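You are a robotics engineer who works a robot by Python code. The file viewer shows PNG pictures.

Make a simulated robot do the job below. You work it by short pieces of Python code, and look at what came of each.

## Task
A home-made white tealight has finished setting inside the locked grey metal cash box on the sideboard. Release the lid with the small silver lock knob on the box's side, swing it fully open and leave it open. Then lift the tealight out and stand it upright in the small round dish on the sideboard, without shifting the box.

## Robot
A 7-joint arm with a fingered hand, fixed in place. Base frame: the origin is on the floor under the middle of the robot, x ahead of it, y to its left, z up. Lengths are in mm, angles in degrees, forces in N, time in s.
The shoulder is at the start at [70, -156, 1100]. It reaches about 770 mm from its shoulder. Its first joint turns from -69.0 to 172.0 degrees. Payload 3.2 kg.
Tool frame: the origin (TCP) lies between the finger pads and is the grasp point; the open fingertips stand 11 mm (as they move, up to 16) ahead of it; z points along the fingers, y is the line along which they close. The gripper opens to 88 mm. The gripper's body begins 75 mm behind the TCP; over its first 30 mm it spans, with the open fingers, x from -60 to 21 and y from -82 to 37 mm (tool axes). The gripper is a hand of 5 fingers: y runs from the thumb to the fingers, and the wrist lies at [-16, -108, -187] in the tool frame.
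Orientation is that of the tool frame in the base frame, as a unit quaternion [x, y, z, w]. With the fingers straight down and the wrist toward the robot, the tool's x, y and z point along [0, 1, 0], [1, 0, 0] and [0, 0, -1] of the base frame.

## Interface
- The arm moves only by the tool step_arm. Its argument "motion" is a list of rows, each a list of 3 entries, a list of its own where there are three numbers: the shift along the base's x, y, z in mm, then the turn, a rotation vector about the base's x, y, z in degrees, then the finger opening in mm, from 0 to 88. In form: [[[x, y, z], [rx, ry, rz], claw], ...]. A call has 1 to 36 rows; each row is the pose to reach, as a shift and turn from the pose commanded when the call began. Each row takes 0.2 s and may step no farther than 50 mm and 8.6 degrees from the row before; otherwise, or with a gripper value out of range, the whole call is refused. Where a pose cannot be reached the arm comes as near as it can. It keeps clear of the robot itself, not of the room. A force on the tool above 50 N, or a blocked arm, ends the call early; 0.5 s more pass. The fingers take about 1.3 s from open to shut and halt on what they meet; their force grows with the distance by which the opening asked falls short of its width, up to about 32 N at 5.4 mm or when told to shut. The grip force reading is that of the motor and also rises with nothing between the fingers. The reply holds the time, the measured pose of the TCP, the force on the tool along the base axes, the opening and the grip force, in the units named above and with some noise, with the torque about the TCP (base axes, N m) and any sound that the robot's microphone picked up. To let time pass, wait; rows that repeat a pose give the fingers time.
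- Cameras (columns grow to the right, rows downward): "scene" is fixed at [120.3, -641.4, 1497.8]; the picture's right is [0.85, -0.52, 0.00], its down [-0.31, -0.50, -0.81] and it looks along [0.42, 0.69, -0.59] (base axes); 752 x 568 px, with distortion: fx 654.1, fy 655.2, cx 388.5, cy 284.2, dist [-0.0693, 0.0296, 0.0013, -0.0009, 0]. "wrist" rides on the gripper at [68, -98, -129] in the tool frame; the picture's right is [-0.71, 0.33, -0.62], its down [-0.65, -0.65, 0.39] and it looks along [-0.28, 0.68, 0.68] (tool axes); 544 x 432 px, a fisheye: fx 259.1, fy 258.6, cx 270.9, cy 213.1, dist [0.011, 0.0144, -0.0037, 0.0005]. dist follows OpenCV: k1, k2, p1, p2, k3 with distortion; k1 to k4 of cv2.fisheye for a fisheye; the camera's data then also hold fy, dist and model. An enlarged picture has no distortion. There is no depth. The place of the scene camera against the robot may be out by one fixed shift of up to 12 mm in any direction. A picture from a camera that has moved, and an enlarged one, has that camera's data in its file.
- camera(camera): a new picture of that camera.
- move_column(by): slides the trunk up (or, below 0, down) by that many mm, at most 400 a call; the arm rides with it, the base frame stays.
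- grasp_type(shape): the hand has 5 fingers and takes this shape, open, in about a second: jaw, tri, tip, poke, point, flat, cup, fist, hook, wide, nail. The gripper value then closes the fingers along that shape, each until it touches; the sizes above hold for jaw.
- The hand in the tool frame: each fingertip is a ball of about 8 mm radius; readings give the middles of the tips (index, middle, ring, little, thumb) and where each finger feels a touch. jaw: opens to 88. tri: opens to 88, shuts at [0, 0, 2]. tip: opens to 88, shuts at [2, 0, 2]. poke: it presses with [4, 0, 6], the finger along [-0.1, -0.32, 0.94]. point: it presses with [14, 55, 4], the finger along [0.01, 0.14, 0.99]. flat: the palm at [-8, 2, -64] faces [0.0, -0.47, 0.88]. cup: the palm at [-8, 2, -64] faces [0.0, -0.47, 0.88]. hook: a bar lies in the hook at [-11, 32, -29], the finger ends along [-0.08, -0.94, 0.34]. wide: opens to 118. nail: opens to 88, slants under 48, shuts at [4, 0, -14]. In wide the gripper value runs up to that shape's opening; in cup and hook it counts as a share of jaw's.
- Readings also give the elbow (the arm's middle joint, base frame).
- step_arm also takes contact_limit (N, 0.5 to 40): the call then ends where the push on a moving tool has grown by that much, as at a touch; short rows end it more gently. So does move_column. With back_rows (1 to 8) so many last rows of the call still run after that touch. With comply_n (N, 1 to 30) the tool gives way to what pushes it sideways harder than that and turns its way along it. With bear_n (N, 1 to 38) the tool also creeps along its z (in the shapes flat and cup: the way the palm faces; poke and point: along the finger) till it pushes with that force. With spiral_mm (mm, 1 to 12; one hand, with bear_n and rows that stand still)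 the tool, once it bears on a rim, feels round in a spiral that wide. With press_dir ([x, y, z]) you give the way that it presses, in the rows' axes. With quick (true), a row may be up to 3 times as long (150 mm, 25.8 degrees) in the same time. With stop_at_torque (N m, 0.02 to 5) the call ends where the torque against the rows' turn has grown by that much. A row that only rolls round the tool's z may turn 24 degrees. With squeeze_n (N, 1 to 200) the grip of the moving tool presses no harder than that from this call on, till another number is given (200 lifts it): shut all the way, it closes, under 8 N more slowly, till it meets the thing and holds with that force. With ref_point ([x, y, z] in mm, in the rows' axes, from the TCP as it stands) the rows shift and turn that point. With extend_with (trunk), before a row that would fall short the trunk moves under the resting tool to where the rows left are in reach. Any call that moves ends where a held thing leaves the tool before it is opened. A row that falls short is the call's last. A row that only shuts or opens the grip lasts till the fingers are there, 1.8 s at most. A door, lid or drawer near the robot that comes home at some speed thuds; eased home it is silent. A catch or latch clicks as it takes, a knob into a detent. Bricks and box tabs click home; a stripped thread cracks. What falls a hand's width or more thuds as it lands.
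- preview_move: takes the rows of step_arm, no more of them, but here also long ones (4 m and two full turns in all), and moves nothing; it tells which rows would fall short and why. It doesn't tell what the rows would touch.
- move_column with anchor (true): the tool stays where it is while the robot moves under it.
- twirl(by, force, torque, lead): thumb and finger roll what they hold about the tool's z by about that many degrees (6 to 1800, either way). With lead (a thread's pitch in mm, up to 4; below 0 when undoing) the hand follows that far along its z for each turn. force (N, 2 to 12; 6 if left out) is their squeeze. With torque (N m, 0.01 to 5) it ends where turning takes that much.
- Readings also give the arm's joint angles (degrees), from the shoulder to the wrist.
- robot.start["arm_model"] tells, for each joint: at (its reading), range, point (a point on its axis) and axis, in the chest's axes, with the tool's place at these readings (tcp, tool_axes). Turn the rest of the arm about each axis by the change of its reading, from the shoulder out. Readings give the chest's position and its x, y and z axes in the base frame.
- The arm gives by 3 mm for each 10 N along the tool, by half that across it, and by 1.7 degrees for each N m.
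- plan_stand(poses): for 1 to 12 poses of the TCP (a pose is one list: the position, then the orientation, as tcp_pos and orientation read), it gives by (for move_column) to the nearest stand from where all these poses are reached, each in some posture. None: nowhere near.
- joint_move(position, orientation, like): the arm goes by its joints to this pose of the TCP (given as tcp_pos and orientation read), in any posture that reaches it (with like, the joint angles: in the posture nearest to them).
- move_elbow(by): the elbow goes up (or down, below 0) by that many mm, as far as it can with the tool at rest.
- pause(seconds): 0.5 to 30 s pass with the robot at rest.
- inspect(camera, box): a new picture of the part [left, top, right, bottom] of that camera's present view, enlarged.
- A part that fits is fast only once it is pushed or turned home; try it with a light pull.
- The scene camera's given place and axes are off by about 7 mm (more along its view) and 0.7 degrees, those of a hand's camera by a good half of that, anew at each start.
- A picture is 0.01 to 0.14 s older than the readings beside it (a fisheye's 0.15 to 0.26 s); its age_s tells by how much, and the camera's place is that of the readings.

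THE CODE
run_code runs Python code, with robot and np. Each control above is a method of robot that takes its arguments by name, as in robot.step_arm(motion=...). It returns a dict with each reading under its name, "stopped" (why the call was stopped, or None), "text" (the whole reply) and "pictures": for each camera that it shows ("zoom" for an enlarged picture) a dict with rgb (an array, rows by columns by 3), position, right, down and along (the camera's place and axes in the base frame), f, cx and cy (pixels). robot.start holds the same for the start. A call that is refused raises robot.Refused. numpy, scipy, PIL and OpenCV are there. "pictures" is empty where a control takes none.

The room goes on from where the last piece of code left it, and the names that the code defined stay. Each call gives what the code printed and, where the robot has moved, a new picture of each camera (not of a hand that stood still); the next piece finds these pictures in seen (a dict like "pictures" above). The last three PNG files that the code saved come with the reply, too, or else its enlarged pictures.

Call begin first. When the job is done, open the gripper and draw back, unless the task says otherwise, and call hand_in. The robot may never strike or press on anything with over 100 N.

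Request:
begin()

```text
The code runs in /workdir/runs/start0.
time_s: 0.0
tcp_pos: [358.0, 161.4, 1208.1]
orientation: [0.707, 0.707, 0.0, 0.0]
force: [0.0, 0.1, 0.2]
torque: [0.0, -0.01, 0.03]
opening: 88.0
grasp_force: 0.1
shape: jaw
fingertips: [[9.5, 49.6, -1.9], [-9.7, 51.8, 2.7], [-28.6, 51.1, -0.8], [-46.1, 47.0, -19.8], [0.1, -52.9, 2.7]]
joint angles: [153.5, 3.4, 84.8, 80.5, 116.7, 91.1, -103.9]
elbow: [185.6, -143.9, 1323.9]
trunk travel left (down, up): [-725.0, 115.0]
chest position: [0.6, -0.7, 1098.9]
chest axes: [[1.0, -0.0004, -0.0003], [0.0004, 1.0, 0.0002], [0.0003, -0.0002, 1.0]]
at 0 s; pictures: scene, wrist
```

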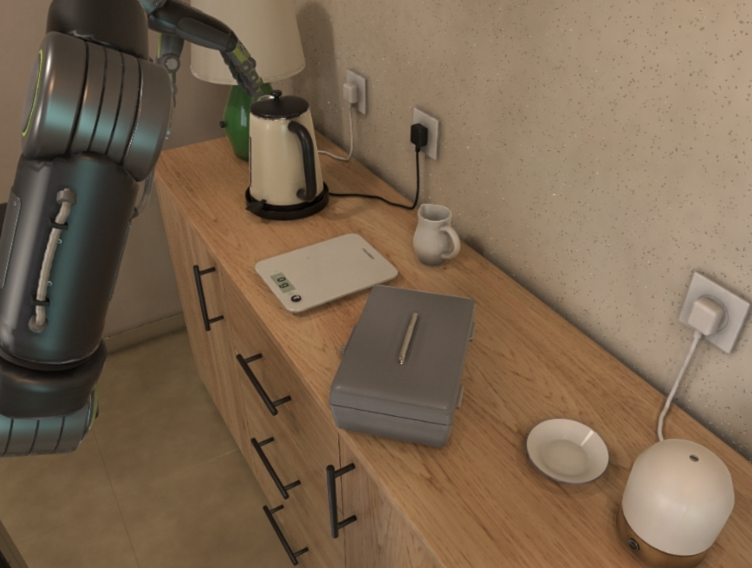

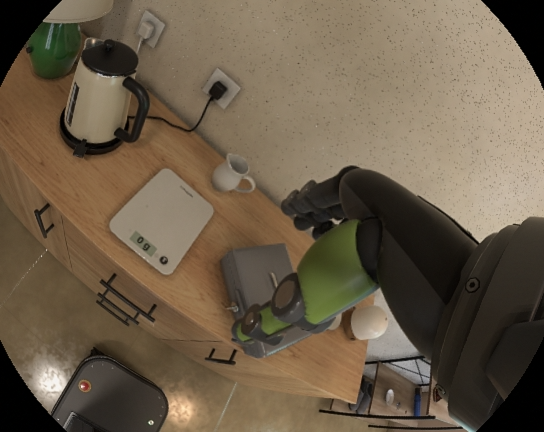

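```python
import json
s=robot.start
print(s.keys())
for k,v in s.items():
    if k not in('pictures','text'): print(k,v)
for c,p in s['pictures'].items():
    print(c,{k:v for k,v in p.items() if k!='rgb'})
r=robot.inspect(camera='scene',box=[310,270,500,460])
print({k:v for k,v in r['pictures']['zoom'].items() if k!='rgb'}, r['pictures']['zoom']['rgb'].shape)
r=robot.inspect(camera='wrist',box=[190,230,330,370])
print({k:v for k,v in r['pictures']['zoom'].items() if k!='rgb'})
```

```text
dict_keys(['stopped', 'text', 'time_s', 'tcp_pos', 'orientation', 'force', 'torque', 'opening', 'grasp_force', 'shape', 'fingertips', 'joint angles', 'elbow', 'trunk travel left (down, up)', 'chest position', 'chest axes', 'pictures', 'arm_model'])
stopped None
time_s 0.0
tcp_pos [358.0, 161.4, 1208.1]
orientation [0.707, 0.707, 0.0, 0.0]
force [0.0, 0.1, 0.2]
torque [0.0, -0.01, 0.03]
opening 88.0
grasp_force 0.1
shape jaw
fingertips [[9.5, 49.6, -1.9], [-9.7, 51.8, 2.7], [-28.6, 51.1, -0.8], [-46.1, 47.0, -19.8], [0.1, -52.9, 2.7]]
joint angles [153.5, 3.4, 84.8, 80.5, 116.7, 91.1, -103.9]
elbow [185.6, -143.9, 1323.9]
trunk travel left (down, up) [-725.0, 115.0]
chest position [0.6, -0.7, 1098.9]
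chest axes [[1.0, -0.0004, -0.0003], [0.0004, 1.0, 0.0002], [0.0003, -0.0002, 1.0]]
arm_model {'at': [153.5, 3.4, 84.76, 80.51, 116.66, 91.06, -103.85], 'range': [[-66.0, 170.0], [-23.0, 147.0], [-147.0, 147.0], [2.0, 144.0], [-164.0, 164.0], [-115.0, 115.0], [-172.0, 172.0]], 'point': [[69.7, -89.8, 0.3], [69.7, -155.5, 0.3], [102.9, -159.8, 66.9], [183.4, -142.2, 222.7], [212.6, -54.4, 262.8], [249.6, 145.2, 295.5], [282.7, 145.3, 251.6]], 'axis': [[0.0, -1.0, 0.0002], [0.8951, -0.0001, -0.4459], [0.4452, -0.059, 0.8935], [-0.8889, 0.0912, 0.4489], [0.1799, 0.9707, 0.159], [-0.7753, 0.2394, -0.5844], [0.602, 0.0002, -0.7985]], 'slides': [False, False, False, False, False, False, False], 'tcp': [357.4, 161.5, 108.7], 'tool_axes': [[-0.0002, 1.0, 0.0002], [1.0, 0.0002, 0.0002], [0.0002, 0.0002, -1.0]]}
scene {'position': array([ 120.3, -641.4, 1497.8]), 'right': array([ 0.8512, -0.5249,  0.    ]), 'down': array([-0.3089, -0.5009, -0.8085]), 'along': array([ 0.4244,  0.6882, -0.5885]), 'f': 654.1, 'cx': 388.5, 'cy': 284.2, 'fy': 655.2, 'dist': array([-0.0693,  0.0296,  0.0013, -0.0009,  0.    ]), 'model': 'radial', 'age_s': 0.064}
wrist {'position': array([ 262.1,  229.5, 1336.2]), 'right': array([ 0.332 , -0.708 ,  0.6233]), 'down': array([-0.6544, -0.6488, -0.3883]), 'along': array([ 0.6794, -0.2789, -0.6787]), 'f': 259.1, 'cx': 270.9, 'cy': 213.1, 'fy': 258.6, 'dist': array([ 0.011 ,  0.0144, -0.0037,  0.0005]), 'model': 'fisheye', 'age_s': 0.201}
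{'position': array([ 120.3, -641.4, 1497.8]), 'right': array([ 0.8512, -0.5249,  0.    ]), 'down': array([-0.3089, -0.5009, -0.8085]), 'along': array([ 0.4244,  0.6882, -0.5885]), 'f': 1944.9, 'cx': 326.2, 'cy': 42.1, 'age_s': 0.064} (567, 752, 3)
{'position': array([ 262.1,  229.5, 1336.2]), 'right': array([ 0.332 , -0.708 ,  0.6233]), 'down': array([-0.6544, -0.6488, -0.3883]), 'along': array([ 0.6794, -0.2789, -0.6787]), 'f': 837.9, 'cx': 315.3, 'cy': -55.0, 'age_s': 0.201}
at 0 s; pictures: 002_zoom.png, 003_zoom.png
```

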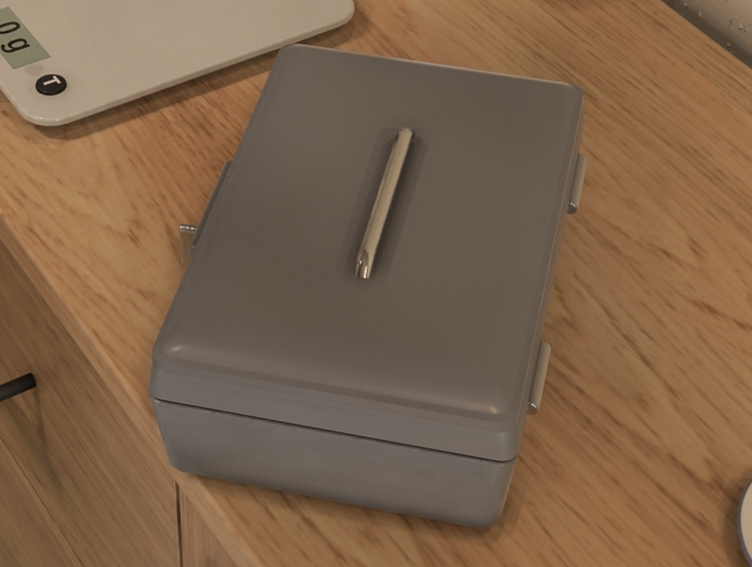

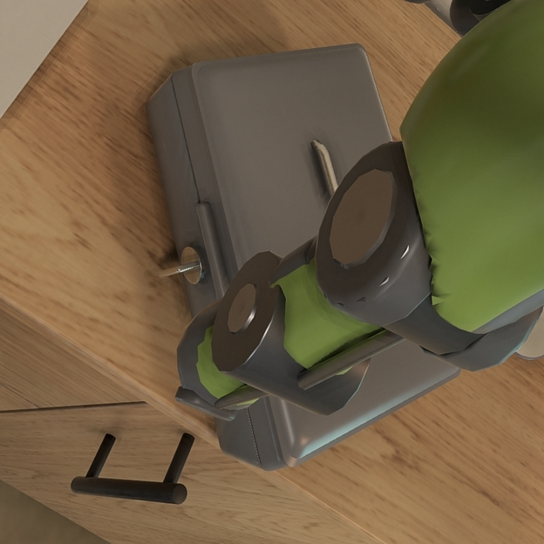

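```python
import cv2
from scipy.spatial.transform import Rotation as Rot
from PIL import Image
np.set_printoptions(precision=3,suppress=True)
def ray(p,u,v):
    f=p['f'];fy=p.get('fy',f)
    K=np.array([[f,0,p['cx']],[0,fy,p['cy']],[0,0,1.]])
    pt=np.array([[[u,v]]],float)
    m=p.get('model')
    if m=='fisheye': x,y=cv2.fisheye.undistortPoints(pt,K,np.array(p['dist'],float)).ravel()
    elif m=='radial': x,y=cv2.undistortPoints(pt,K,np.array(p['dist'],float)).ravel()
    else: x,y=(u-p['cx'])/f,(v-p['cy'])/fy
    d=x*np.array(p['right'])+y*np.array(p['down'])+np.array(p['along'])
    return np.array(p['position'],float),d/np.linalg.norm(d)
def proj(p,P):
    P=np.atleast_2d(np.array(P,float))-p['position']
    c=np.stack([P@p['right'],P@p['down'],P@p['along']],1)
    f=p['f'];fy=p.get('fy',f)
    K=np.array([[f,0,p['cx']],[0,fy,p['cy']],[0,0,1.]])
    m=p.get('model')
    if m=='fisheye': return cv2.fisheye.projectPoints(c[None],np.zeros(3),np.zeros(3),K,np.array(p['dist'],float))[0].reshape(-1,2)
    if m=='radial': return cv2.projectPoints(c,np.zeros(3),np.zeros(3),K,np.array(p['dist'],float))[0].reshape(-1,2)
    return np.stack([f*c[:,0]/c[:,2]+p['cx'],fy*c[:,1]/c[:,2]+p['cy']],1)
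def tri(*rays):
    A=np.zeros((3,3));b=np.zeros(3)
    for o,d in rays:
        M=np.eye(3)-np.outer(d,d);A+=M;b+=M@o
    X=np.linalg.solve(A,b)
    return X,[round(float(np.linalg.norm(np.cross(X-o,d))),1) for o,d in rays]
def onz(p,u,v,z):
    o,d=ray(p,u,v);return o+d*(z-o[2])/d[2]
S0=s['pictures']['scene'];W0=s['pictures']['wrist']
zs=dict(position=S0['position'],right=S0['right'],down=S0['down'],along=S0['along'],f=1944.9,cx=326.2,cy=42.1)
zw=dict(position=W0['position'],right=W0['right'],down=W0['down'],along=W0['along'],f=837.9,cx=315.3,cy=-55.0)
for n,a,b in [('lid far front',(288,46),(193,66)),('lid far back',(580,87),(362,45)),('handle far',(405,131),(317,143)),('lid near front',(158,352),(292,460)),('knob tip top',(181,227),(165,272)),('T',(51,84),None)]:
    if b: print(n,tri(ray(zs,*a),ray(zw,*b)))
print('T',tri(ray(S0,296,298),ray(W0,163,260)))
print('kettle knob',tri(ray(S0,277,94),ray(W0,109,44)))
```

```text
lid far front (array([547.965,  83.991, 886.796]), [5.1, 5.1])
lid far back (array([658.56 , -26.172, 887.011]), [5.1, 5.1])
handle far (array([556.288, -17.254, 894.972]), [6.0, 6.0])
lid near front (array([383.809, -84.078, 887.883]), [6.6, 6.6])
knob tip top (array([446.601,  21.287, 850.2  ]), [3.3, 3.3])
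T (array([453.157, 186.634, 832.765]), [5.6, 5.6])
kettle knob (array([ 585.434,  527.214, 1052.626]), [1.0, 1.0])
at 0 s; pictures: none, as the robot has not moved
```

```python
last=dict(robot.start)
def Rq(q): return Rot.from_quat(q)
def show(r):
    print('t',r.get('time_s'),'stop',r.get('stopped'),'pos',r['tcp_pos'],'q',r['orientation'],'F',r['force'],'T',r['torque'],'open',r['opening'],'gf',r['grasp_force'])
    print('  J',r['joint angles'],'elbow',r['elbow'])
    ex={k:v for k,v in r.items() if k not in('stopped','text','time_s','tcp_pos','orientation','force','torque','opening','grasp_force','shape','fingertips','joint angles','elbow','trunk travel left (down, up)','chest position','chest axes','pictures','arm_model')}
    if ex: print('  ',ex)
cmdP=np.array(last['tcp_pos'],float);cmdR=Rq(last['orientation']);cmdG=88
def sync(r=None):
    global cmdP,cmdR,last
    if r is not None: last=r
    cmdP=np.array(last['tcp_pos'],float);cmdR=Rq(last['orientation'])
def rows_to(P,R,g,P0,R0,step=40,ang=7):
    dv=(R*R0.inv()).as_rotvec()
    n=max(1,int(np.ceil(max(np.linalg.norm(P-P0)/step,np.degrees(np.linalg.norm(dv))/ang))))
    return [(P0+(P-P0)*i/n,Rot.from_rotvec(dv*i/n)*R0,g) for i in range(1,n+1)]
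def enc(poses):
    return [[list(map(float,P-cmdP)),list(map(float,(R*cmdR.inv()).as_rotvec(degrees=True))),float(g)] for P,R,g in poses]
def run(poses,quiet=False,**kw):
    global cmdP,cmdR,last,cmdG
    for i in range(0,len(poses),36):
        ch=poses[i:i+36]
        r=robot.step_arm(motion=enc(ch),**kw);last=r
        cmdG=ch[-1][2]
        if r['stopped'] or any(k in kw for k in('comply_n','bear_n')):
            sync()
            if r['stopped']: break
        else: cmdP,cmdR=np.array(ch[-1][0],float),ch[-1][1]
    if not quiet: show(r)
    return r
def go(P=None,R=None,g=None,step=40,ang=7,hold=0,**kw):
    P=cmdP.copy() if P is None else np.array(P,float);R=cmdR if R is None else R;g=cmdG if g is None else g
    ps=rows_to(P,R,g,cmdP,cmdR,step,ang)
    return run(ps+[ps[-1]]*hold,**kw)
def prev(P,R,g=None):
    r=robot.preview_move(motion=enc([(np.array(P,float),R,cmdG if g is None else g)]));print(r['text']);return r
Rdown=Rot.from_matrix(np.array([[0,1,0],[1,0,0],[0,0,-1.]]).T)
def Rz(a): return Rot.from_euler('z',a,degrees=True)
def Rax(ax,a): return Rot.from_rotvec(np.array(ax,float)/np.linalg.norm(ax)*np.radians(a))
views={}
def snap(name,cam='wrist'):
    p=robot.camera(camera=cam)['pictures'][cam];views[name]=p;return p
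def zoom(name,box,cam='wrist'):
    p=robot.inspect(camera=cam,box=[int(b) for b in box])['pictures']['zoom'];views[name]=p;return p
def zoomat(name,P,half,cam='wrist'):
    p=robot.camera(camera=cam)['pictures'][cam];views[name+'_full']=p
    u,v=proj(p,P)[0];H,W=p['rgb'].shape[:2]
    u=np.clip(u,half,W-half);v=np.clip(v,half,H-half)
    return zoom(name,[u-half,v-half,u+half,v+half],cam)
prev([370,140,1060],Rz(-20)*Rdown)
prev([370,140,1000],Rz(-45)*Rdown)
```

```text
every row is in reach
fingertips at the last pose, as now bent (base frame): [[420.0, 131.0, 1061.0], [415.0, 113.0, 1057.0], [408.0, 96.0, 1061.0], [398.0, 81.0, 1080.0], [321.0, 158.0, 1058.0]]
every row is in reach
fingertips at the last pose, as now bent (base frame): [[411.0, 111.0, 1001.0], [399.0, 96.0, 997.0], [386.0, 84.0, 1001.0], [370.0, 74.0, 1020.0], [333.0, 177.0, 998.0]]
at 0 s; pictures: scene, wrist
```

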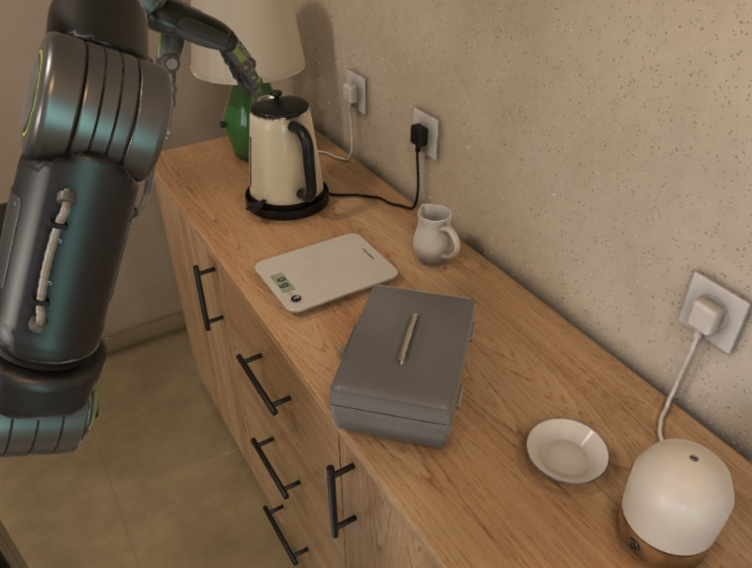

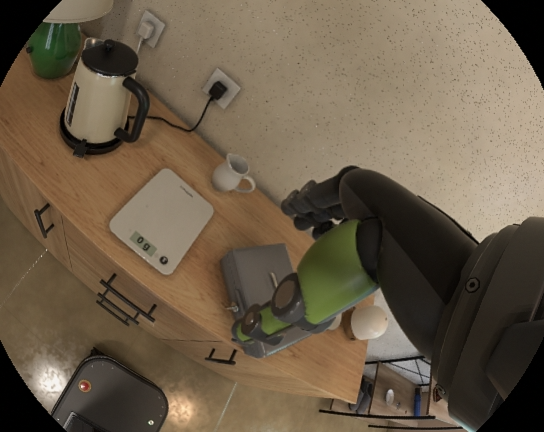

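```python
go([400,0,1130],Rdown)
go([420,-80,1020],Rdown,hold=2)
p=snap('A');zoomat('Az',[500,0,860],95)
zoomat('Azz',[450,15,850],36)
```

```text
t 2.1 stop None pos [398.6, 0.1, 1130.7] q [0.707, 0.707, 0.001, -0.001] F [0.1, 0.4, -0.5] T [0.05, 0.0, 0.01] open 88.0 gf 0.0
  J [149.6, 40.4, 75.3, 116.7, 105.5, 82.7, -106.9] elbow [179.8, -295.3, 1275.4]
   {"joints allow a turn about the tool's z of": [100.0, -50.0]}
t 3.5 stop None pos [417.7, -79.9, 1019.6] q [0.707, 0.707, 0.0, -0.001] F [0.3, 0.1, 0.6] T [-0.02, -0.02, -0.01] open 88.0 gf 0.1
  J [144.0, 61.4, 60.4, 134.4, 85.6, 74.0, -108.5] elbow [163.2, -362.3, 1203.8]
   {'mean force': [0.13, 0.23, -0.67], "joints allow a turn about the tool's z of": [310.0, -40.0]}
at 4 s; pictures: scene, wrist, 011_zoom.png, 013_zoom.png
```

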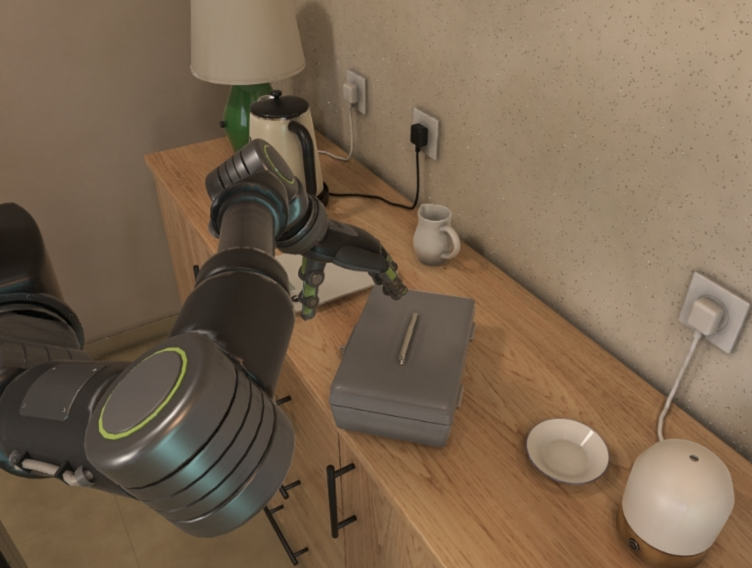

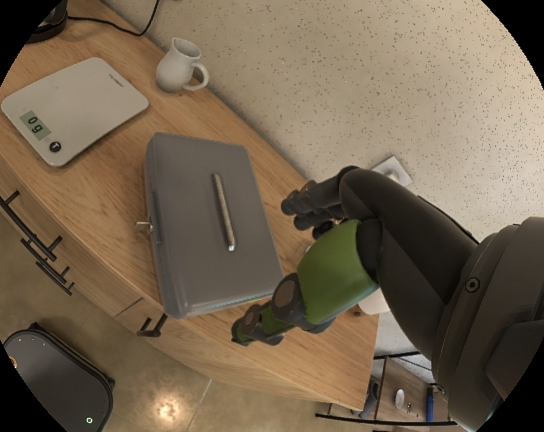

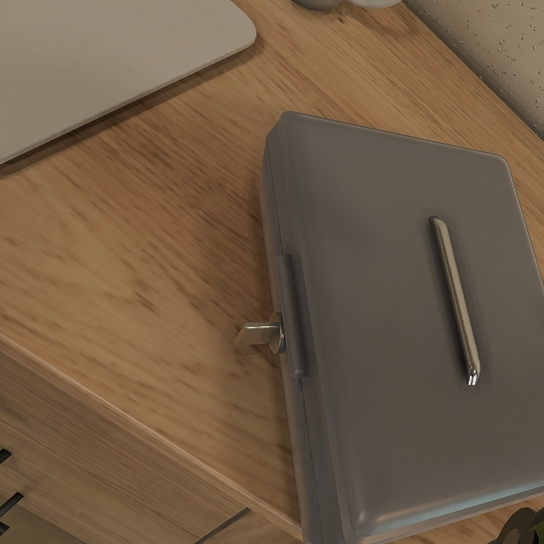

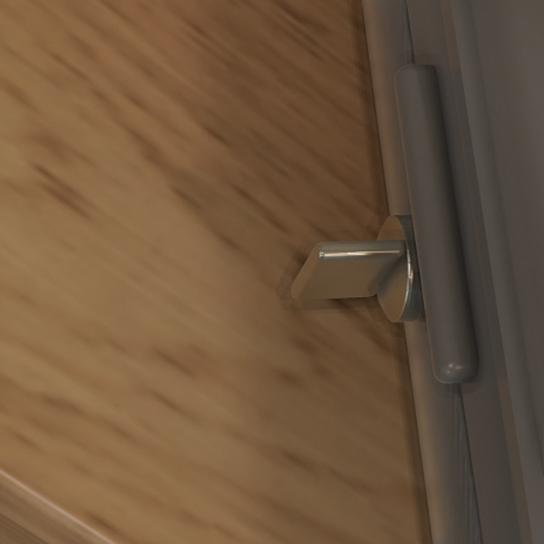

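```python
go([380,-10,980],Rz(-20)*Rdown,hold=3)
p=snap('B');zoomat('Bz',[450,15,850],36)
go([390,40,950],Rz(-50)*Rdown,hold=3)
p=snap('C');zoomat('Cz',[450,15,850],45)
Image.fromarray(views['B']['rgb']).save('B.png')
Image.fromarray(views['Bz']['rgb']).save('Bz.png')
Image.fromarray(views['Cz']['rgb']).save('Cz.png')
```

```text
t 5.0 stop None pos [378.8, -8.7, 982.5] q [0.819, 0.573, 0.0, -0.001] F [0.1, -0.3, 0.7] T [0.02, 0.0, 0.0] open 88.0 gf 0.0
  J [140.4, 33.6, 65.2, 134.1, 89.5, 81.3, -66.0] elbow [220.5, -270.1, 1262.4]
   {'mean force': [-0.22, 0.07, 0.03], "joints allow a turn about the tool's z of": [280.0, -70.0]}
t 6.8 stop None pos [390.1, 39.0, 950.8] q [0.94, 0.342, 0.001, -0.001] F [-0.2, 0.4, 0.6] T [-0.01, 0.01, 0.01] open 88.0 gf 0.0
  J [132.3, 7.6, 65.8, 111.2, 102.2, 91.2, -39.0] elbow [263.4, -161.8, 1260.3]
   {'mean force': [0.05, -0.02, -0.17], "joints allow a turn about the tool's z of": [260.0, -110.0]}
at 7 s; pictures: scene, wrist, B.png, Bz.png, Cz.png
```

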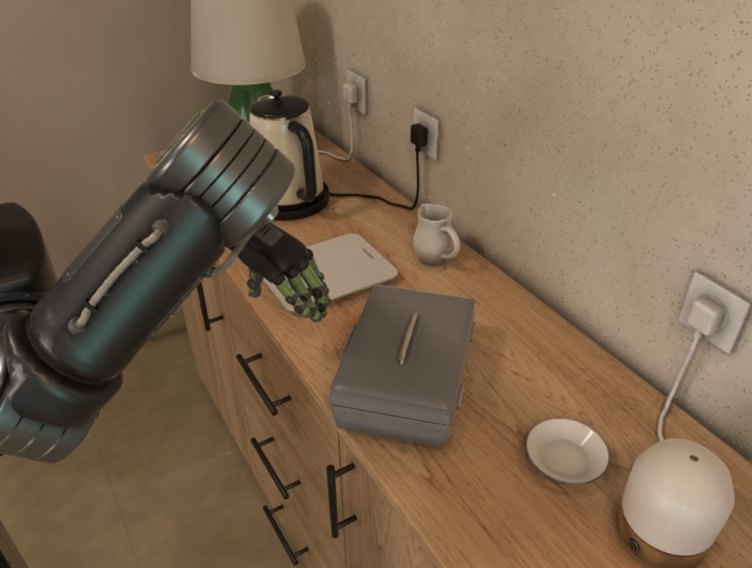

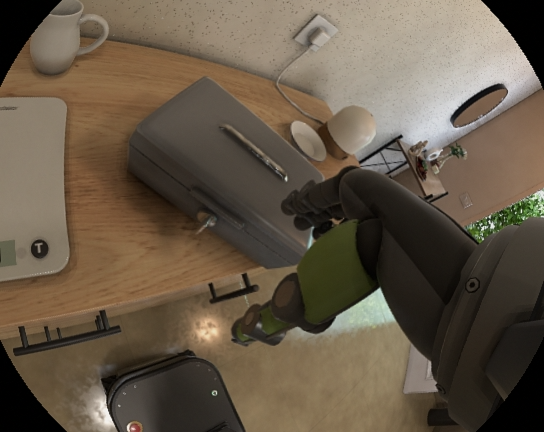

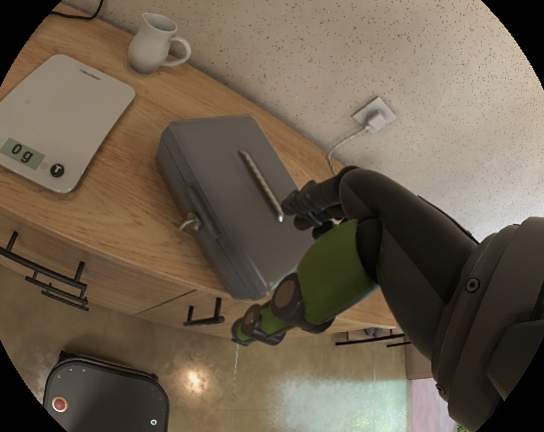

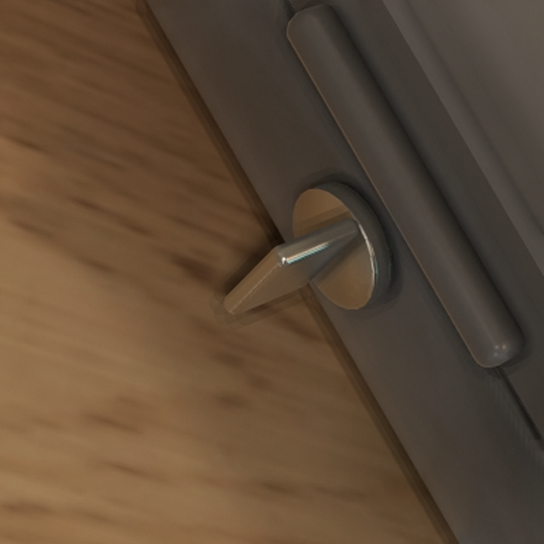

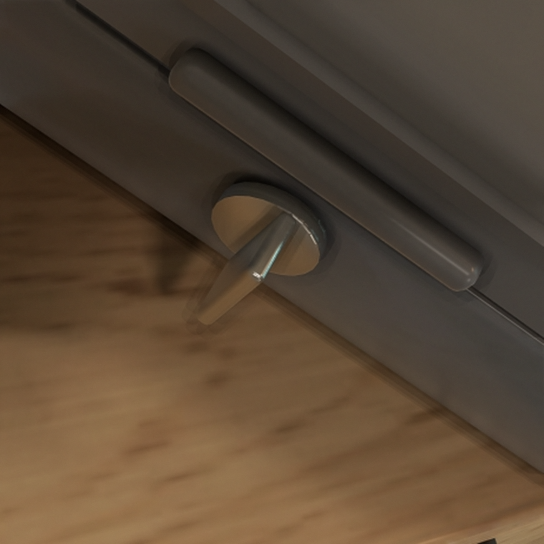

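```python
V=views
feat={'tiptop':{'Azz':(320,246),'Bz':(280,250),'Cz':(247,269)},
 'tiptop_hl':{'Azz':(321,254),'Bz':(283,261),'Cz':(257,275)},
 'tipbot':{'Azz':(294,298),'Bz':(228,308),'Cz':(201,318)},
 'roottop':{'Azz':(404,246),'Bz':(356,226),'Cz':(290,219)},
 'lipfar':{'Azz':(415,66),'Bz':(308,10),'Cz':(184,58)},
 'lipnear':{'Azz':(457,378),'Bz':(503,358),'Cz':(473,278)},
 'T':{'A':(55.5,146.5),'B':(57.5,170.5),'C':(40,248.5)},
 }
for n,f in feat.items(): print(n,tri(*[ray(V[k],*uv) for k,uv in f.items()]))
for k in 'ABC': print(V[k]['position'],V[k]['along'],V[k]['age_s'])
```

```text
tiptop (array([457.502,  16.195, 840.229]), [2.7, 1.1, 3.3])
tiptop_hl (array([455.827,  14.97 , 840.663]), [2.9, 0.8, 3.2])
tipbot (array([456.312,  14.828, 814.464]), [2.6, 0.8, 3.3])
roottop (array([466.915,   4.618, 841.753]), [3.5, 0.8, 3.9])
lipfar (array([493.814,  27.619, 858.204]), [2.4, 0.6, 2.8])
lipnear (array([443.786, -20.951, 858.854]), [3.0, 0.7, 3.3])
T (array([465.772, 189.531, 807.972]), [3.8, 0.6, 4.2])
[ 321.1  -12.6 1149.7] [ 0.68  -0.277 -0.679] 0.2
[ 310.4   87.7 1111.1] [ 0.544 -0.494 -0.678] 0.178
[ 380.2  158.  1080.6] [ 0.224 -0.698 -0.681] 0.189
at 7 s; pictures: none, as the robot has not moved
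```

```python
cal=[]
def grab(name):
    r=robot.pause(seconds=0.6)
    global last; last=r
    p=snap(name);zs_=[]
    for b in([10,60,190,240],[120,20,300,200],[60,160,240,340],[150,110,330,290]):
        zs_.append(robot.inspect(camera='wrist',box=b)['pictures']['zoom'])
    cal.append(dict(name=name,full=p,z=zs_,P=np.array(r['tcp_pos']),R=Rq(r['orientation'])))
grab('c0')
tl=[([430,90,960],Rz(-80)*Rdown),([360,80,940],Rz(-60)*Rax([0,1,0],-20)*Rdown),([380,-10,980],Rz(-20)*Rdown),([470,-40,990],Rz(-25)*Rax([1,0,0],20)*Rdown),([430,-60,1000],Rz(10)*Rax([0,1,0],10)*Rdown)]
for P,R in tl: prev(P,R)
```

```text
every row is in reach
fingertips at the last pose, as now bent (base frame): [[447.0, 42.0, 961.0], [429.0, 37.0, 957.0], [411.0, 35.0, 961.0], [393.0, 36.0, 980.0], [421.0, 141.0, 958.0]]
every row is in reach
fingertips at the last pose, as now bent (base frame): [[391.0, 44.0, 958.0], [376.0, 32.0, 955.0], [359.0, 25.0, 958.0], [339.0, 24.0, 975.0], [336.0, 122.0, 920.0]]
every row is in reach
fingertips at the last pose, as now bent (base frame): [[430.0, -19.0, 981.0], [425.0, -37.0, 977.0], [418.0, -54.0, 981.0], [408.0, -69.0, 1000.0], [331.0, 8.0, 978.0]]
every row is in reach
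fingertips at the last pose, as now bent (base frame): [[518.0, -54.0, 994.0], [513.0, -70.0, 984.0], [505.0, -86.0, 981.0], [491.0, -105.0, 993.0], [423.0, -18.0, 988.0]]
every row is in reach
fingertips at the last pose, as now bent (base frame): [[477.0, -43.0, 992.0], [481.0, -61.0, 988.0], [484.0, -79.0, 992.0], [487.0, -97.0, 1011.0], [379.0, -69.0, 1007.0]]
at 7 s; pictures: scene, wrist, 027_zoom.png, 028_zoom.png, 029_zoom.png
```

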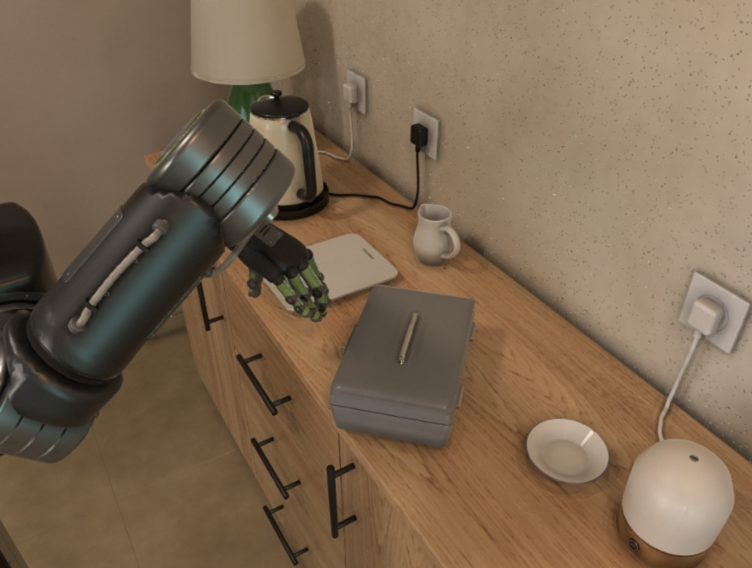

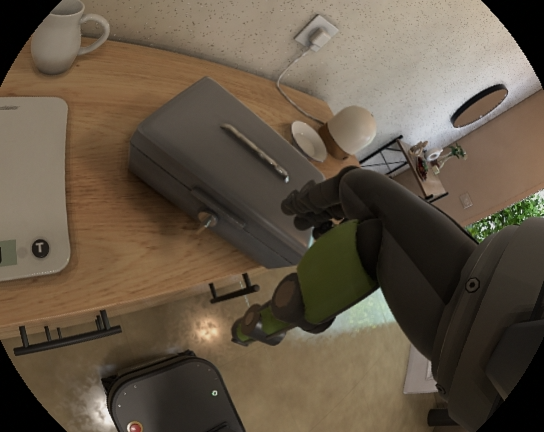

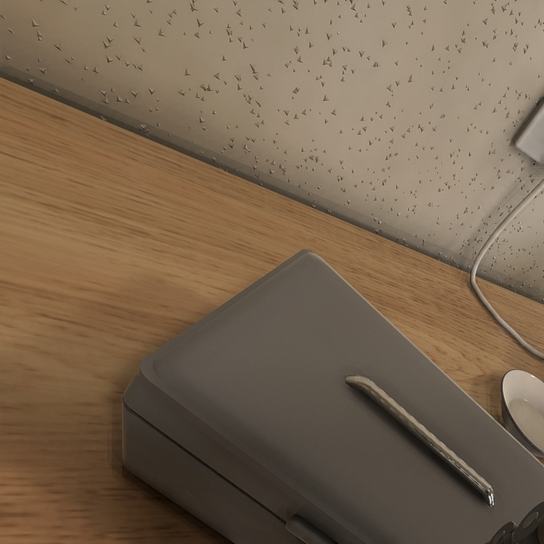

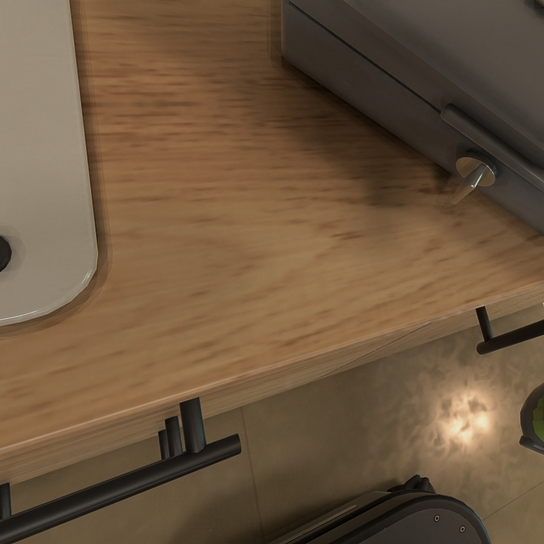

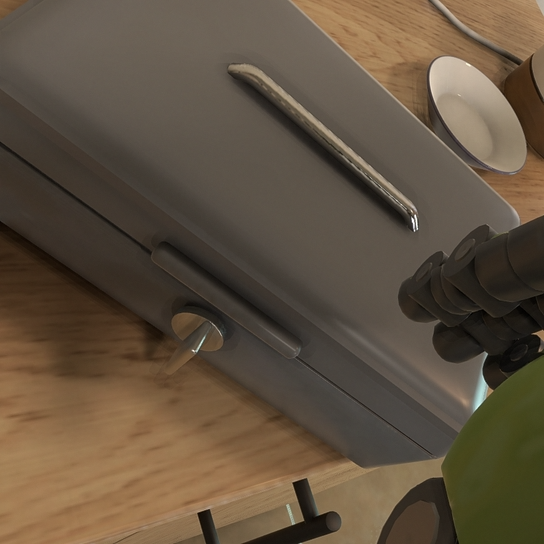

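```python
for i,(P,R) in enumerate(tl):
    r=go(P,R,hold=1)
    if r['stopped']: break
    grab('c%d'%(i+1))
Image.fromarray(np.vstack([np.hstack([c['full']['rgb'] for c in cal[:3]]),np.hstack([c['full']['rgb'] for c in cal[3:6]])])).save('cal.png')
```

```text
t 9.0 stop None pos [431.2, 89.1, 961.9] q [0.996, 0.087, -0.002, 0.001] F [-0.2, 0.7, -0.3] T [0.0, -0.01, 0.0] open 88.0 gf 0.0
  J [123.0, -12.6, 63.7, 71.9, 114.9, 105.7, -29.8] elbow [274.9, -78.3, 1219.8]
   {"joints allow a turn about the tool's z of": [30.0, -140.0]}
t 11.1 stop None pos [359.4, 80.2, 940.1] q [0.951, 0.255, 0.047, 0.167] F [-0.8, 1.0, 0.6] T [0.0, 0.01, 0.0] open 88.0 gf 0.1
  J [124.5, -17.9, 67.8, 94.4, 103.4, 112.0, -22.7] elbow [264.5, -54.4, 1219.8]
   {"joints allow a turn about the tool's z of": [0.0, -140.0]}
t 13.6 stop None pos [378.5, -11.1, 979.8] q [0.819, 0.574, 0.002, -0.001] F [0.3, 0.6, -0.7] T [0.0, -0.01, 0.04] open 88.0 gf 0.1
  J [140.1, 34.0, 65.1, 134.4, 88.9, 81.3, -65.9] elbow [220.1, -272.9, 1260.7]
   {"joints allow a turn about the tool's z of": [280.0, -70.0]}
t 15.9 stop None pos [468.0, -41.6, 989.6] q [0.83, 0.529, 0.147, -0.093] F [0.4, -0.2, 0.1] T [-0.02, 0.05, 0.01] open 88.0 gf 0.1
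  J [136.8, 50.1, 56.6, 129.9, 72.9, 66.1, -65.9] elbow [204.8, -329.7, 1220.7]
   {"joints allow a turn about the tool's z of": [310.0, -60.0]}
t 18.4 stop None pos [430.5, -61.4, 1000.8] q [0.639, 0.764, -0.068, -0.057] F [-0.7, -0.6, -1.1] T [0.01, 0.02, 0.04] open 88.0 gf 0.1
  J [138.8, 53.3, 59.9, 123.0, 96.9, 68.8, -124.2] elbow [190.4, -339.5, 1216.2]
   {"joints allow a turn about the tool's z of": [140.0, -30.0]}
at 19 s; pictures: scene, wrist, cal.png
```

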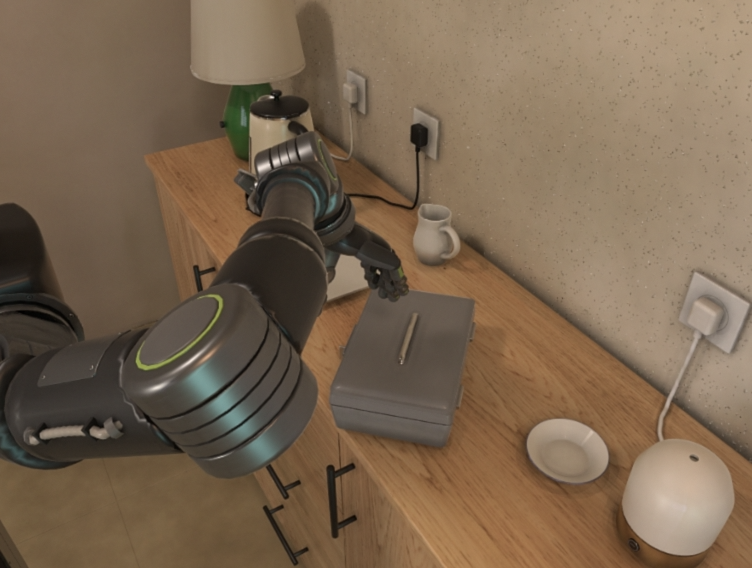

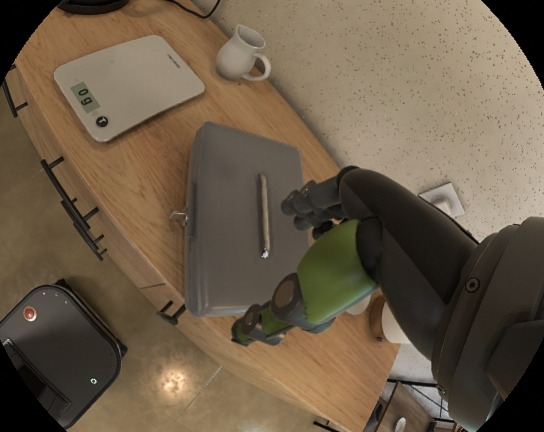

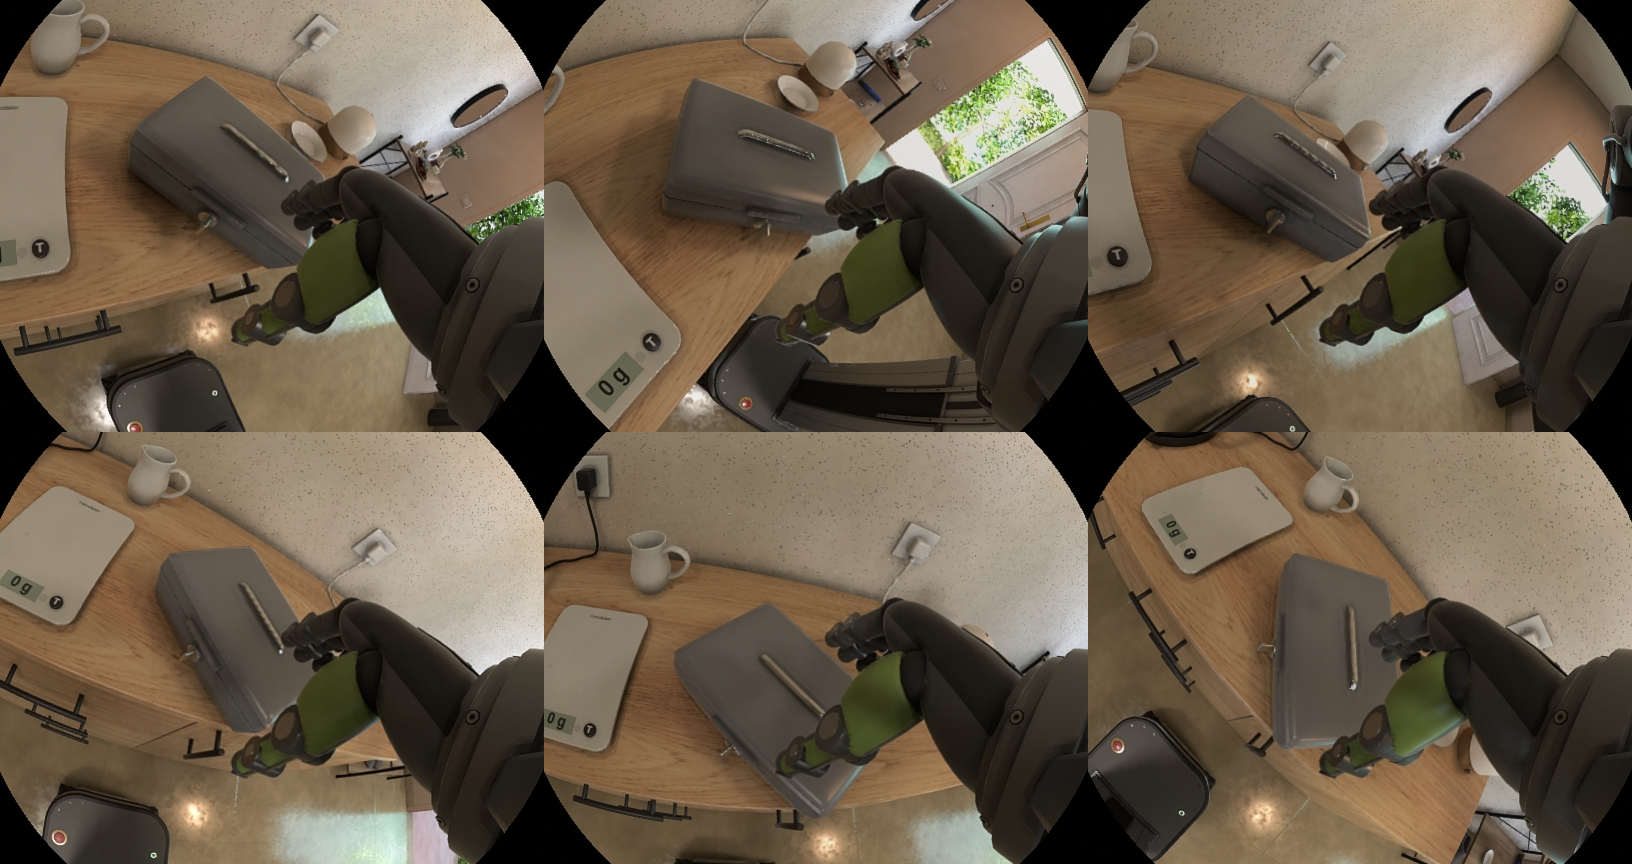

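```python
def warp(c,O,e1,e2,n1,n2,res):
    gx,gy=np.meshgrid(np.arange(n1),np.arange(n2))
    P=(np.array(O,float)+res*gx[...,None]*np.array(e1)+res*gy[...,None]*np.array(e2)).reshape(-1,3)
    out=np.zeros((n2,n1,3),np.uint8);msk=np.zeros((n2,n1),bool)
    for p in c['z']:
        uv=proj(p,P).astype(np.float32).reshape(n2,n1,2)
        H,W=p['rgb'].shape[:2]
        ok=(uv[...,0]>1)&(uv[...,0]<W-2)&(uv[...,1]>1)&(uv[...,1]<H-2)&(((P-p['position'])@p['along']).reshape(n2,n1)>10)
        im=cv2.remap(p['rgb'],uv[...,0],uv[...,1],cv2.INTER_LINEAR)
        m=ok&~msk;out[m]=im[m];msk|=ok
    return out,msk
planes=[dict(O=[380,300,790],e1=[1,0,0],e2=[0,-1,0],n1=600,n2=900,res=0.7),
        dict(O=[780,300,1200],e1=[0,-1,0],e2=[0,0,-1],n1=900,n2=500,res=0.9)]
Wp=[[warp(c,**pl) for c in cal] for pl in planes]
Image.fromarray(np.hstack([w[0] for w in Wp[0]])).resize((1800,450)).save('w0.png')
Image.fromarray(np.vstack([np.hstack([w[0] for w in Wp[1][:3]]),np.hstack([w[0] for w in Wp[1][3:]])])).resize((1620,600)).save('w1.png')
```

```text
at 19 s; pictures: w0.png, w1.png
```

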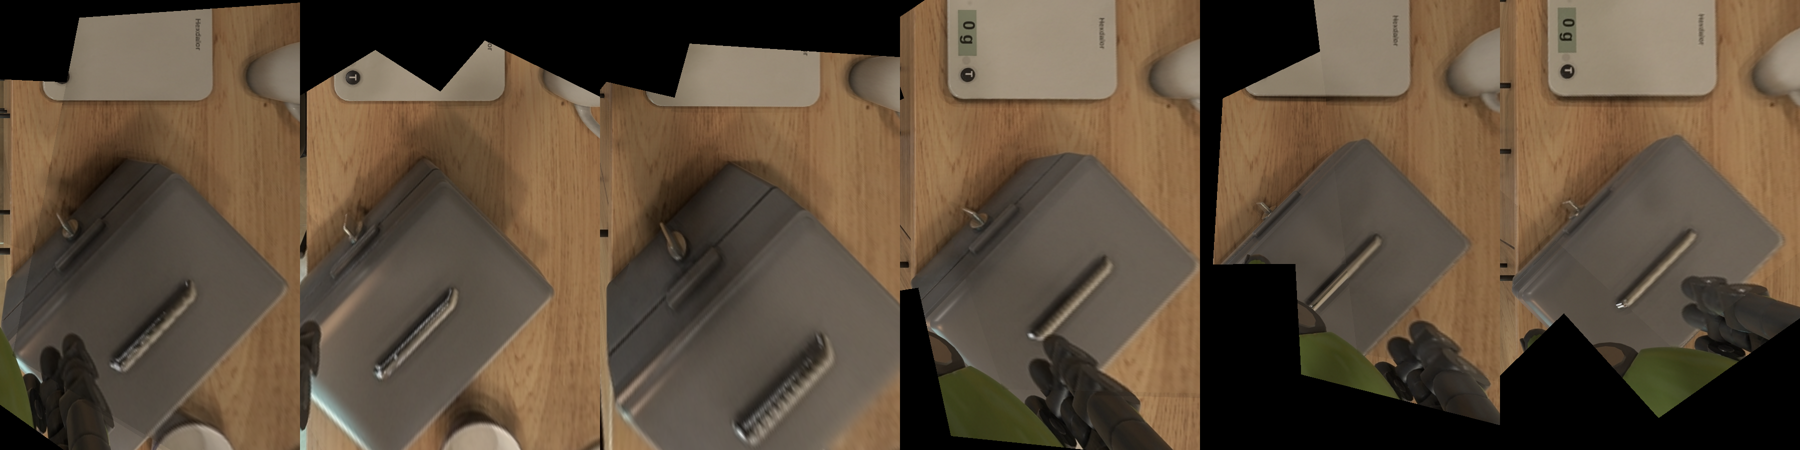

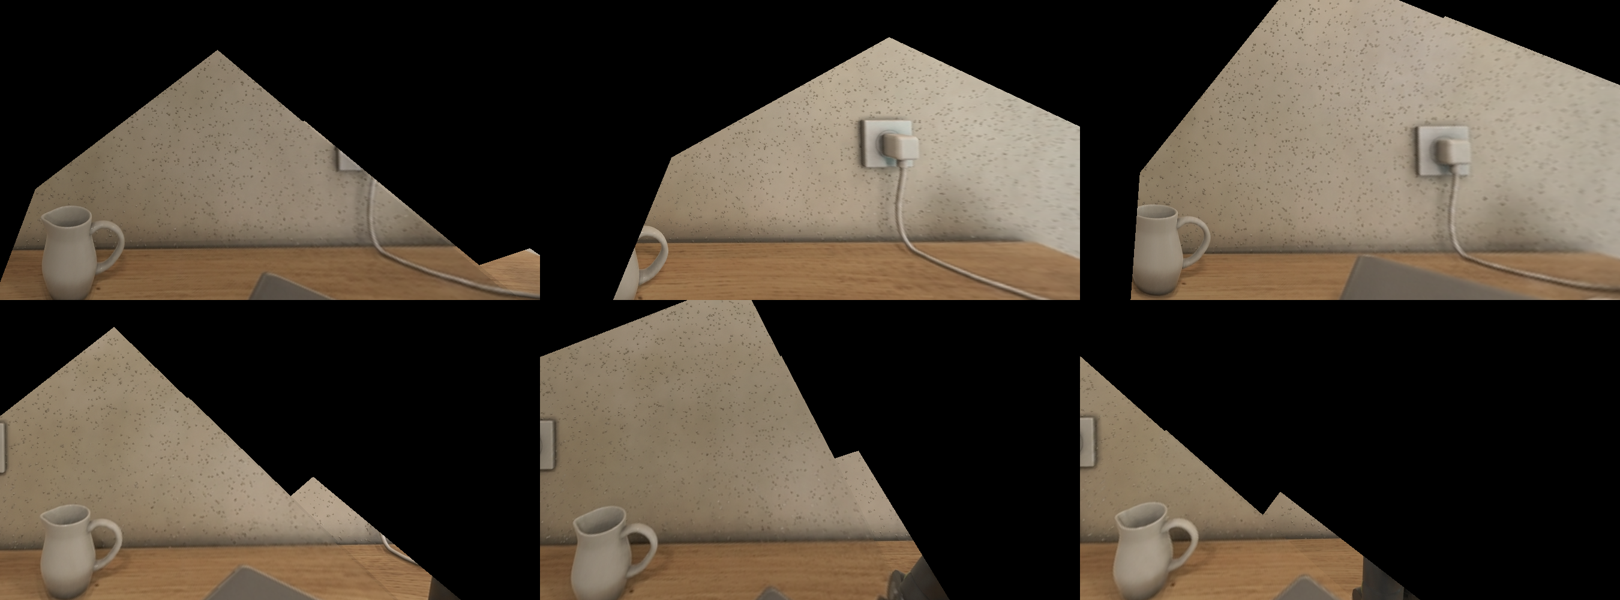

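```python
from scipy.optimize import least_squares
planes[1]=dict(O=[850,350,1200],e1=[0,-1,0],e2=[0,0,-1],n1=1000,n2=500,res=0.9)
planes[0]=dict(O=[380,300,790],e1=[1,0,0],e2=[0,-1,0],n1=680,n2=900,res=0.7)
Wp=[[warp(c,**pl) for c in cal] for pl in planes]
def prep(im):
    g=cv2.cvtColor(im,cv2.COLOR_RGB2GRAY).astype(np.float32)
    g=cv2.GaussianBlur(g,(0,0),1.0)
    return (g-cv2.GaussianBlur(g,(0,0),6))
M=[]
for pi,pl in enumerate(planes):
    G=[prep(w[0]) for w in Wp[pi]]
    ms=[]
    for w in Wp[pi]:
        m=w[1].copy()
        if pi==0:
            im=w[0].astype(float); m&=(im[...,0]>1.45*im[...,2])&(im[...,0]>1.15*im[...,1])
        ms.append(cv2.erode(m.astype(np.uint8),np.ones((53,53)))>0)
    h=20;S=40
    for i in range(6):
        for j in range(i+1,6):
            for y in range(h+S,pl['n2']-h-S,24):
                for x in range(h+S,pl['n1']-h-S,24):
                    if not(ms[i][y,x] and Wp[pi][j][1][y,x]): continue
                    T=G[i][y-h:y+h+1,x-h:x+h+1]
                    cc=cv2.matchTemplate(G[j][y-h-S:y+h+S+1,x-h-S:x+h+S+1],T,cv2.TM_CCOEFF_NORMED)
                    _,mx,_,(bx,by)=cv2.minMaxLoc(cc)
                    if mx<0.7 or min(bx,by)<1 or max(bx,by)>2*S-1: continue
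                    c2=cc.copy();c2[max(0,by-5):by+6,max(0,bx-5):bx+6]=0
                    if c2.max()>mx-0.12: continue
                    dx=0.5*(cc[by,bx-1]-cc[by,bx+1])/(cc[by,bx-1]-2*mx+cc[by,bx+1]);dy=0.5*(cc[by-1,bx]-cc[by+1,bx])/(cc[by-1,bx]-2*mx+cc[by+1,bx])
                    x2,y2=x+bx-S+dx,y+by-S+dy
                    if not ms[j][int(y2),int(x2)]: continue
                    f=lambda x,y:np.array(pl['O'],float)+pl['res']*(x*np.array(pl['e1'])+y*np.array(pl['e2']))
                    M.append((pi,i,j,f(x,y),f(x2,y2)))
print(len(M),[sum(m[0]==k for m in M) for k in(0,1)])
def camR(p): return np.stack([p['right'],p['down'],p['along']],1)
# rays in camera frames
C0=np.array([c['z'][0]['position'] for c in cal]);RC=np.array([camR(c['z'][0]) for c in cal])
print([np.abs(np.array([z['position'] for z in c['z']])-c['z'][0]['position']).max() for c in cal])
I=np.array([m[1] for m in M]);J=np.array([m[2] for m in M]);PI=np.array([m[0] for m in M])
def unit(v): return v/np.linalg.norm(v,axis=-1,keepdims=True)
di=unit(np.einsum('nji,nj->ni',RC[I],np.array([m[3] for m in M])-C0[I]));dj=unit(np.einsum('nji,nj->ni',RC[J],np.array([m[4] for m in M])-C0[J]))
def res(x,free=True):
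    dR=Rot.from_rotvec(np.radians(x[3:6])).as_matrix()
    pv=x[10:].reshape(6,6)
    Rw=np.array([Rot.from_rotvec(np.radians(pv[k,3:])).as_matrix()@RC[k]@dR for k in range(6)])
    Cw=C0+RC@x[:3]+pv[:,:3]
    n=np.where(PI[:,None]==0,[0,0,1.],[1,x[8],x[9]]);d=np.where(PI==0,x[6],x[7])
    def hit(K,dd):
        D=np.einsum('nij,nj->ni',Rw[K],dd);t=(d-(Cw[K]*n).sum(1))/(D*n).sum(1);return Cw[K]+D*t[:,None]
    e=hit(I,di)-hit(J,dj)
    e=np.where(PI[:,None]==0,e[:,[0,1]],e[:,[1,2]]*0.6)
    return np.concatenate([e.ravel()/0.7,x[:3]/4,x[3:6]/0.4,(pv[:,:3]/0.15).ravel(),(pv[:,3:]/0.03).ravel()])
x0=np.zeros(46);x0[6]=790;x0[7]=850
sol=least_squares(res,x0,loss='soft_l1')
print(sol.x[:10]);print(sol.x[10:].reshape(6,6));e=res(sol.x)[:2*len(M)]*0.7;print(np.median(np.abs(e)),np.percentile(np.abs(e),90))
cov=np.linalg.inv(sol.jac.T@sol.jac);print(np.sqrt(np.diag(cov))[:10])
```

```text
3070 [1771, 1299]
[np.float64(0.0), np.float64(0.0), np.float64(0.0), np.float64(0.0), np.float64(0.0), np.float64(0.0)]
[ -5.966  -2.079  19.653   0.587  -0.779   0.401 804.598 822.312   0.008
  -0.002]
[[-0.262  0.157  1.842 -0.127 -0.024 -0.045]
 [ 0.008 -0.025  0.38  -0.031 -0.035 -0.036]
 [ 1.554 -0.068 -0.145  0.015  0.003  0.066]
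 [ 0.729 -0.536 -0.005  0.009 -0.001  0.001]
 [-6.255 -0.008 -0.478 -0.017  0.255  0.028]
 [-0.025  0.267 -0.038 -0.008  0.019  0.014]]
0.08023042184076701 0.2786704882695162
[1.115 0.696 4.882 0.064 0.057 0.069 1.437 6.161 0.002 0.002]
at 19 s; pictures: none, as the robot has not moved
```

```python
def res(x,sp=0.3,sr=0.06):
    dR=Rot.from_rotvec(np.radians(x[3:6])).as_matrix()
    pv=x[10:].reshape(6,6)
    Rw=np.array([Rot.from_rotvec(np.radians(pv[k,3:])).as_matrix()@RC[k]@dR for k in range(6)])
    Cw=C0+RC@x[:3]+pv[:,:3]
    n=np.where(PI[:,None]==0,[0,0,1.],[1,x[8],x[9]]);d=np.where(PI==0,x[6],x[7])
    def hit(K,dd):
        D=np.einsum('nij,nj->ni',Rw[K],dd);t=(d-(Cw[K]*n).sum(1))/(D*n).sum(1);return Cw[K]+D*t[:,None]
    X=hit(I,di)
    e=(unit(np.einsum('nji,nj->ni',Rw[J],X-Cw[J]))-dj)*1000  # mrad
    nn=np.linalg.norm(e,axis=1,keepdims=True)
    e=e/np.sqrt(1+nn/0.5)/0.8
    return np.concatenate([e.ravel(),x[:3]/4,x[3:6]/0.4,(pv[:,:3]/sp).ravel(),(pv[:,3:]/sr).ravel()])
for sp,sr in[(0.3,0.06),(0.6,0.15),(0.15,0.03)]:
    sol=least_squares(res,x0,args=(sp,sr))
    print(sol.x[:10]);print(sol.x[10:].reshape(6,6));e=res(sol.x)[:3*len(M)];print(np.median(np.abs(e)),np.percentile(np.abs(e),90))
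    cov=np.linalg.inv(sol.jac.T@sol.jac);print('sd',np.sqrt(np.diag(cov))[:10])
```

```text
[ -1.66   -1.792  -1.75    0.426  -0.631   0.641 800.58  850.668   0.001
   0.002]
[[-0.439  0.125 -0.052 -0.074 -0.031 -0.034]
 [ 0.152  0.309 -0.445  0.057 -0.054 -0.022]
 [ 0.15  -0.315 -0.137  0.016  0.08   0.068]
 [ 0.36  -0.28  -0.138  0.029 -0.021 -0.005]
 [-0.299 -0.261  0.503 -0.029  0.021 -0.007]
 [ 0.077  0.422  0.27   0.018 -0.016 -0.017]]
0.14493985881991048 0.4391466327810095
sd [0.438 0.547 1.108 0.07  0.059 0.078 0.778 1.725 0.002 0.001]
[ -1.881  -2.061  -1.229   0.379  -0.578   0.657 800.843 850.035   0.
   0.002]
[[-0.466  0.133 -0.126 -0.069 -0.065 -0.036]
 [ 0.072  0.285 -0.556  0.046 -0.102 -0.018]
 [ 0.276 -0.332 -0.26   0.008  0.066  0.079]
 [ 0.386 -0.287 -0.169  0.046 -0.027 -0.006]
 [-0.401 -0.294  0.657 -0.025  0.031 -0.003]
 [ 0.133  0.496  0.456  0.021  0.015 -0.026]]
0.14535667871086944 0.4351866085728241
sd [0.805 0.981 1.961 0.133 0.111 0.148 1.473 2.542 0.004 0.001]
[ -1.358  -1.219  -2.138   0.5    -0.692   0.577 800.079 851.381   0.003
   0.001]
[[-0.372  0.088  0.012 -0.072 -0.009 -0.033]
 [ 0.235  0.246 -0.368  0.065 -0.029 -0.023]
 [-0.001 -0.273 -0.05   0.028  0.067  0.06 ]
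 [ 0.31  -0.2   -0.077  0.015 -0.016 -0.006]
 [-0.216 -0.169  0.316 -0.021  0.004 -0.012]
 [ 0.044  0.307  0.167  0.032 -0.031 -0.004]]
0.1482189411924444 0.44358340749064434
sd [0.246 0.326 0.61  0.043 0.037 0.045 0.426 1.241 0.001 0.001]
at 19 s; pictures: none, as the robot has not moved
```

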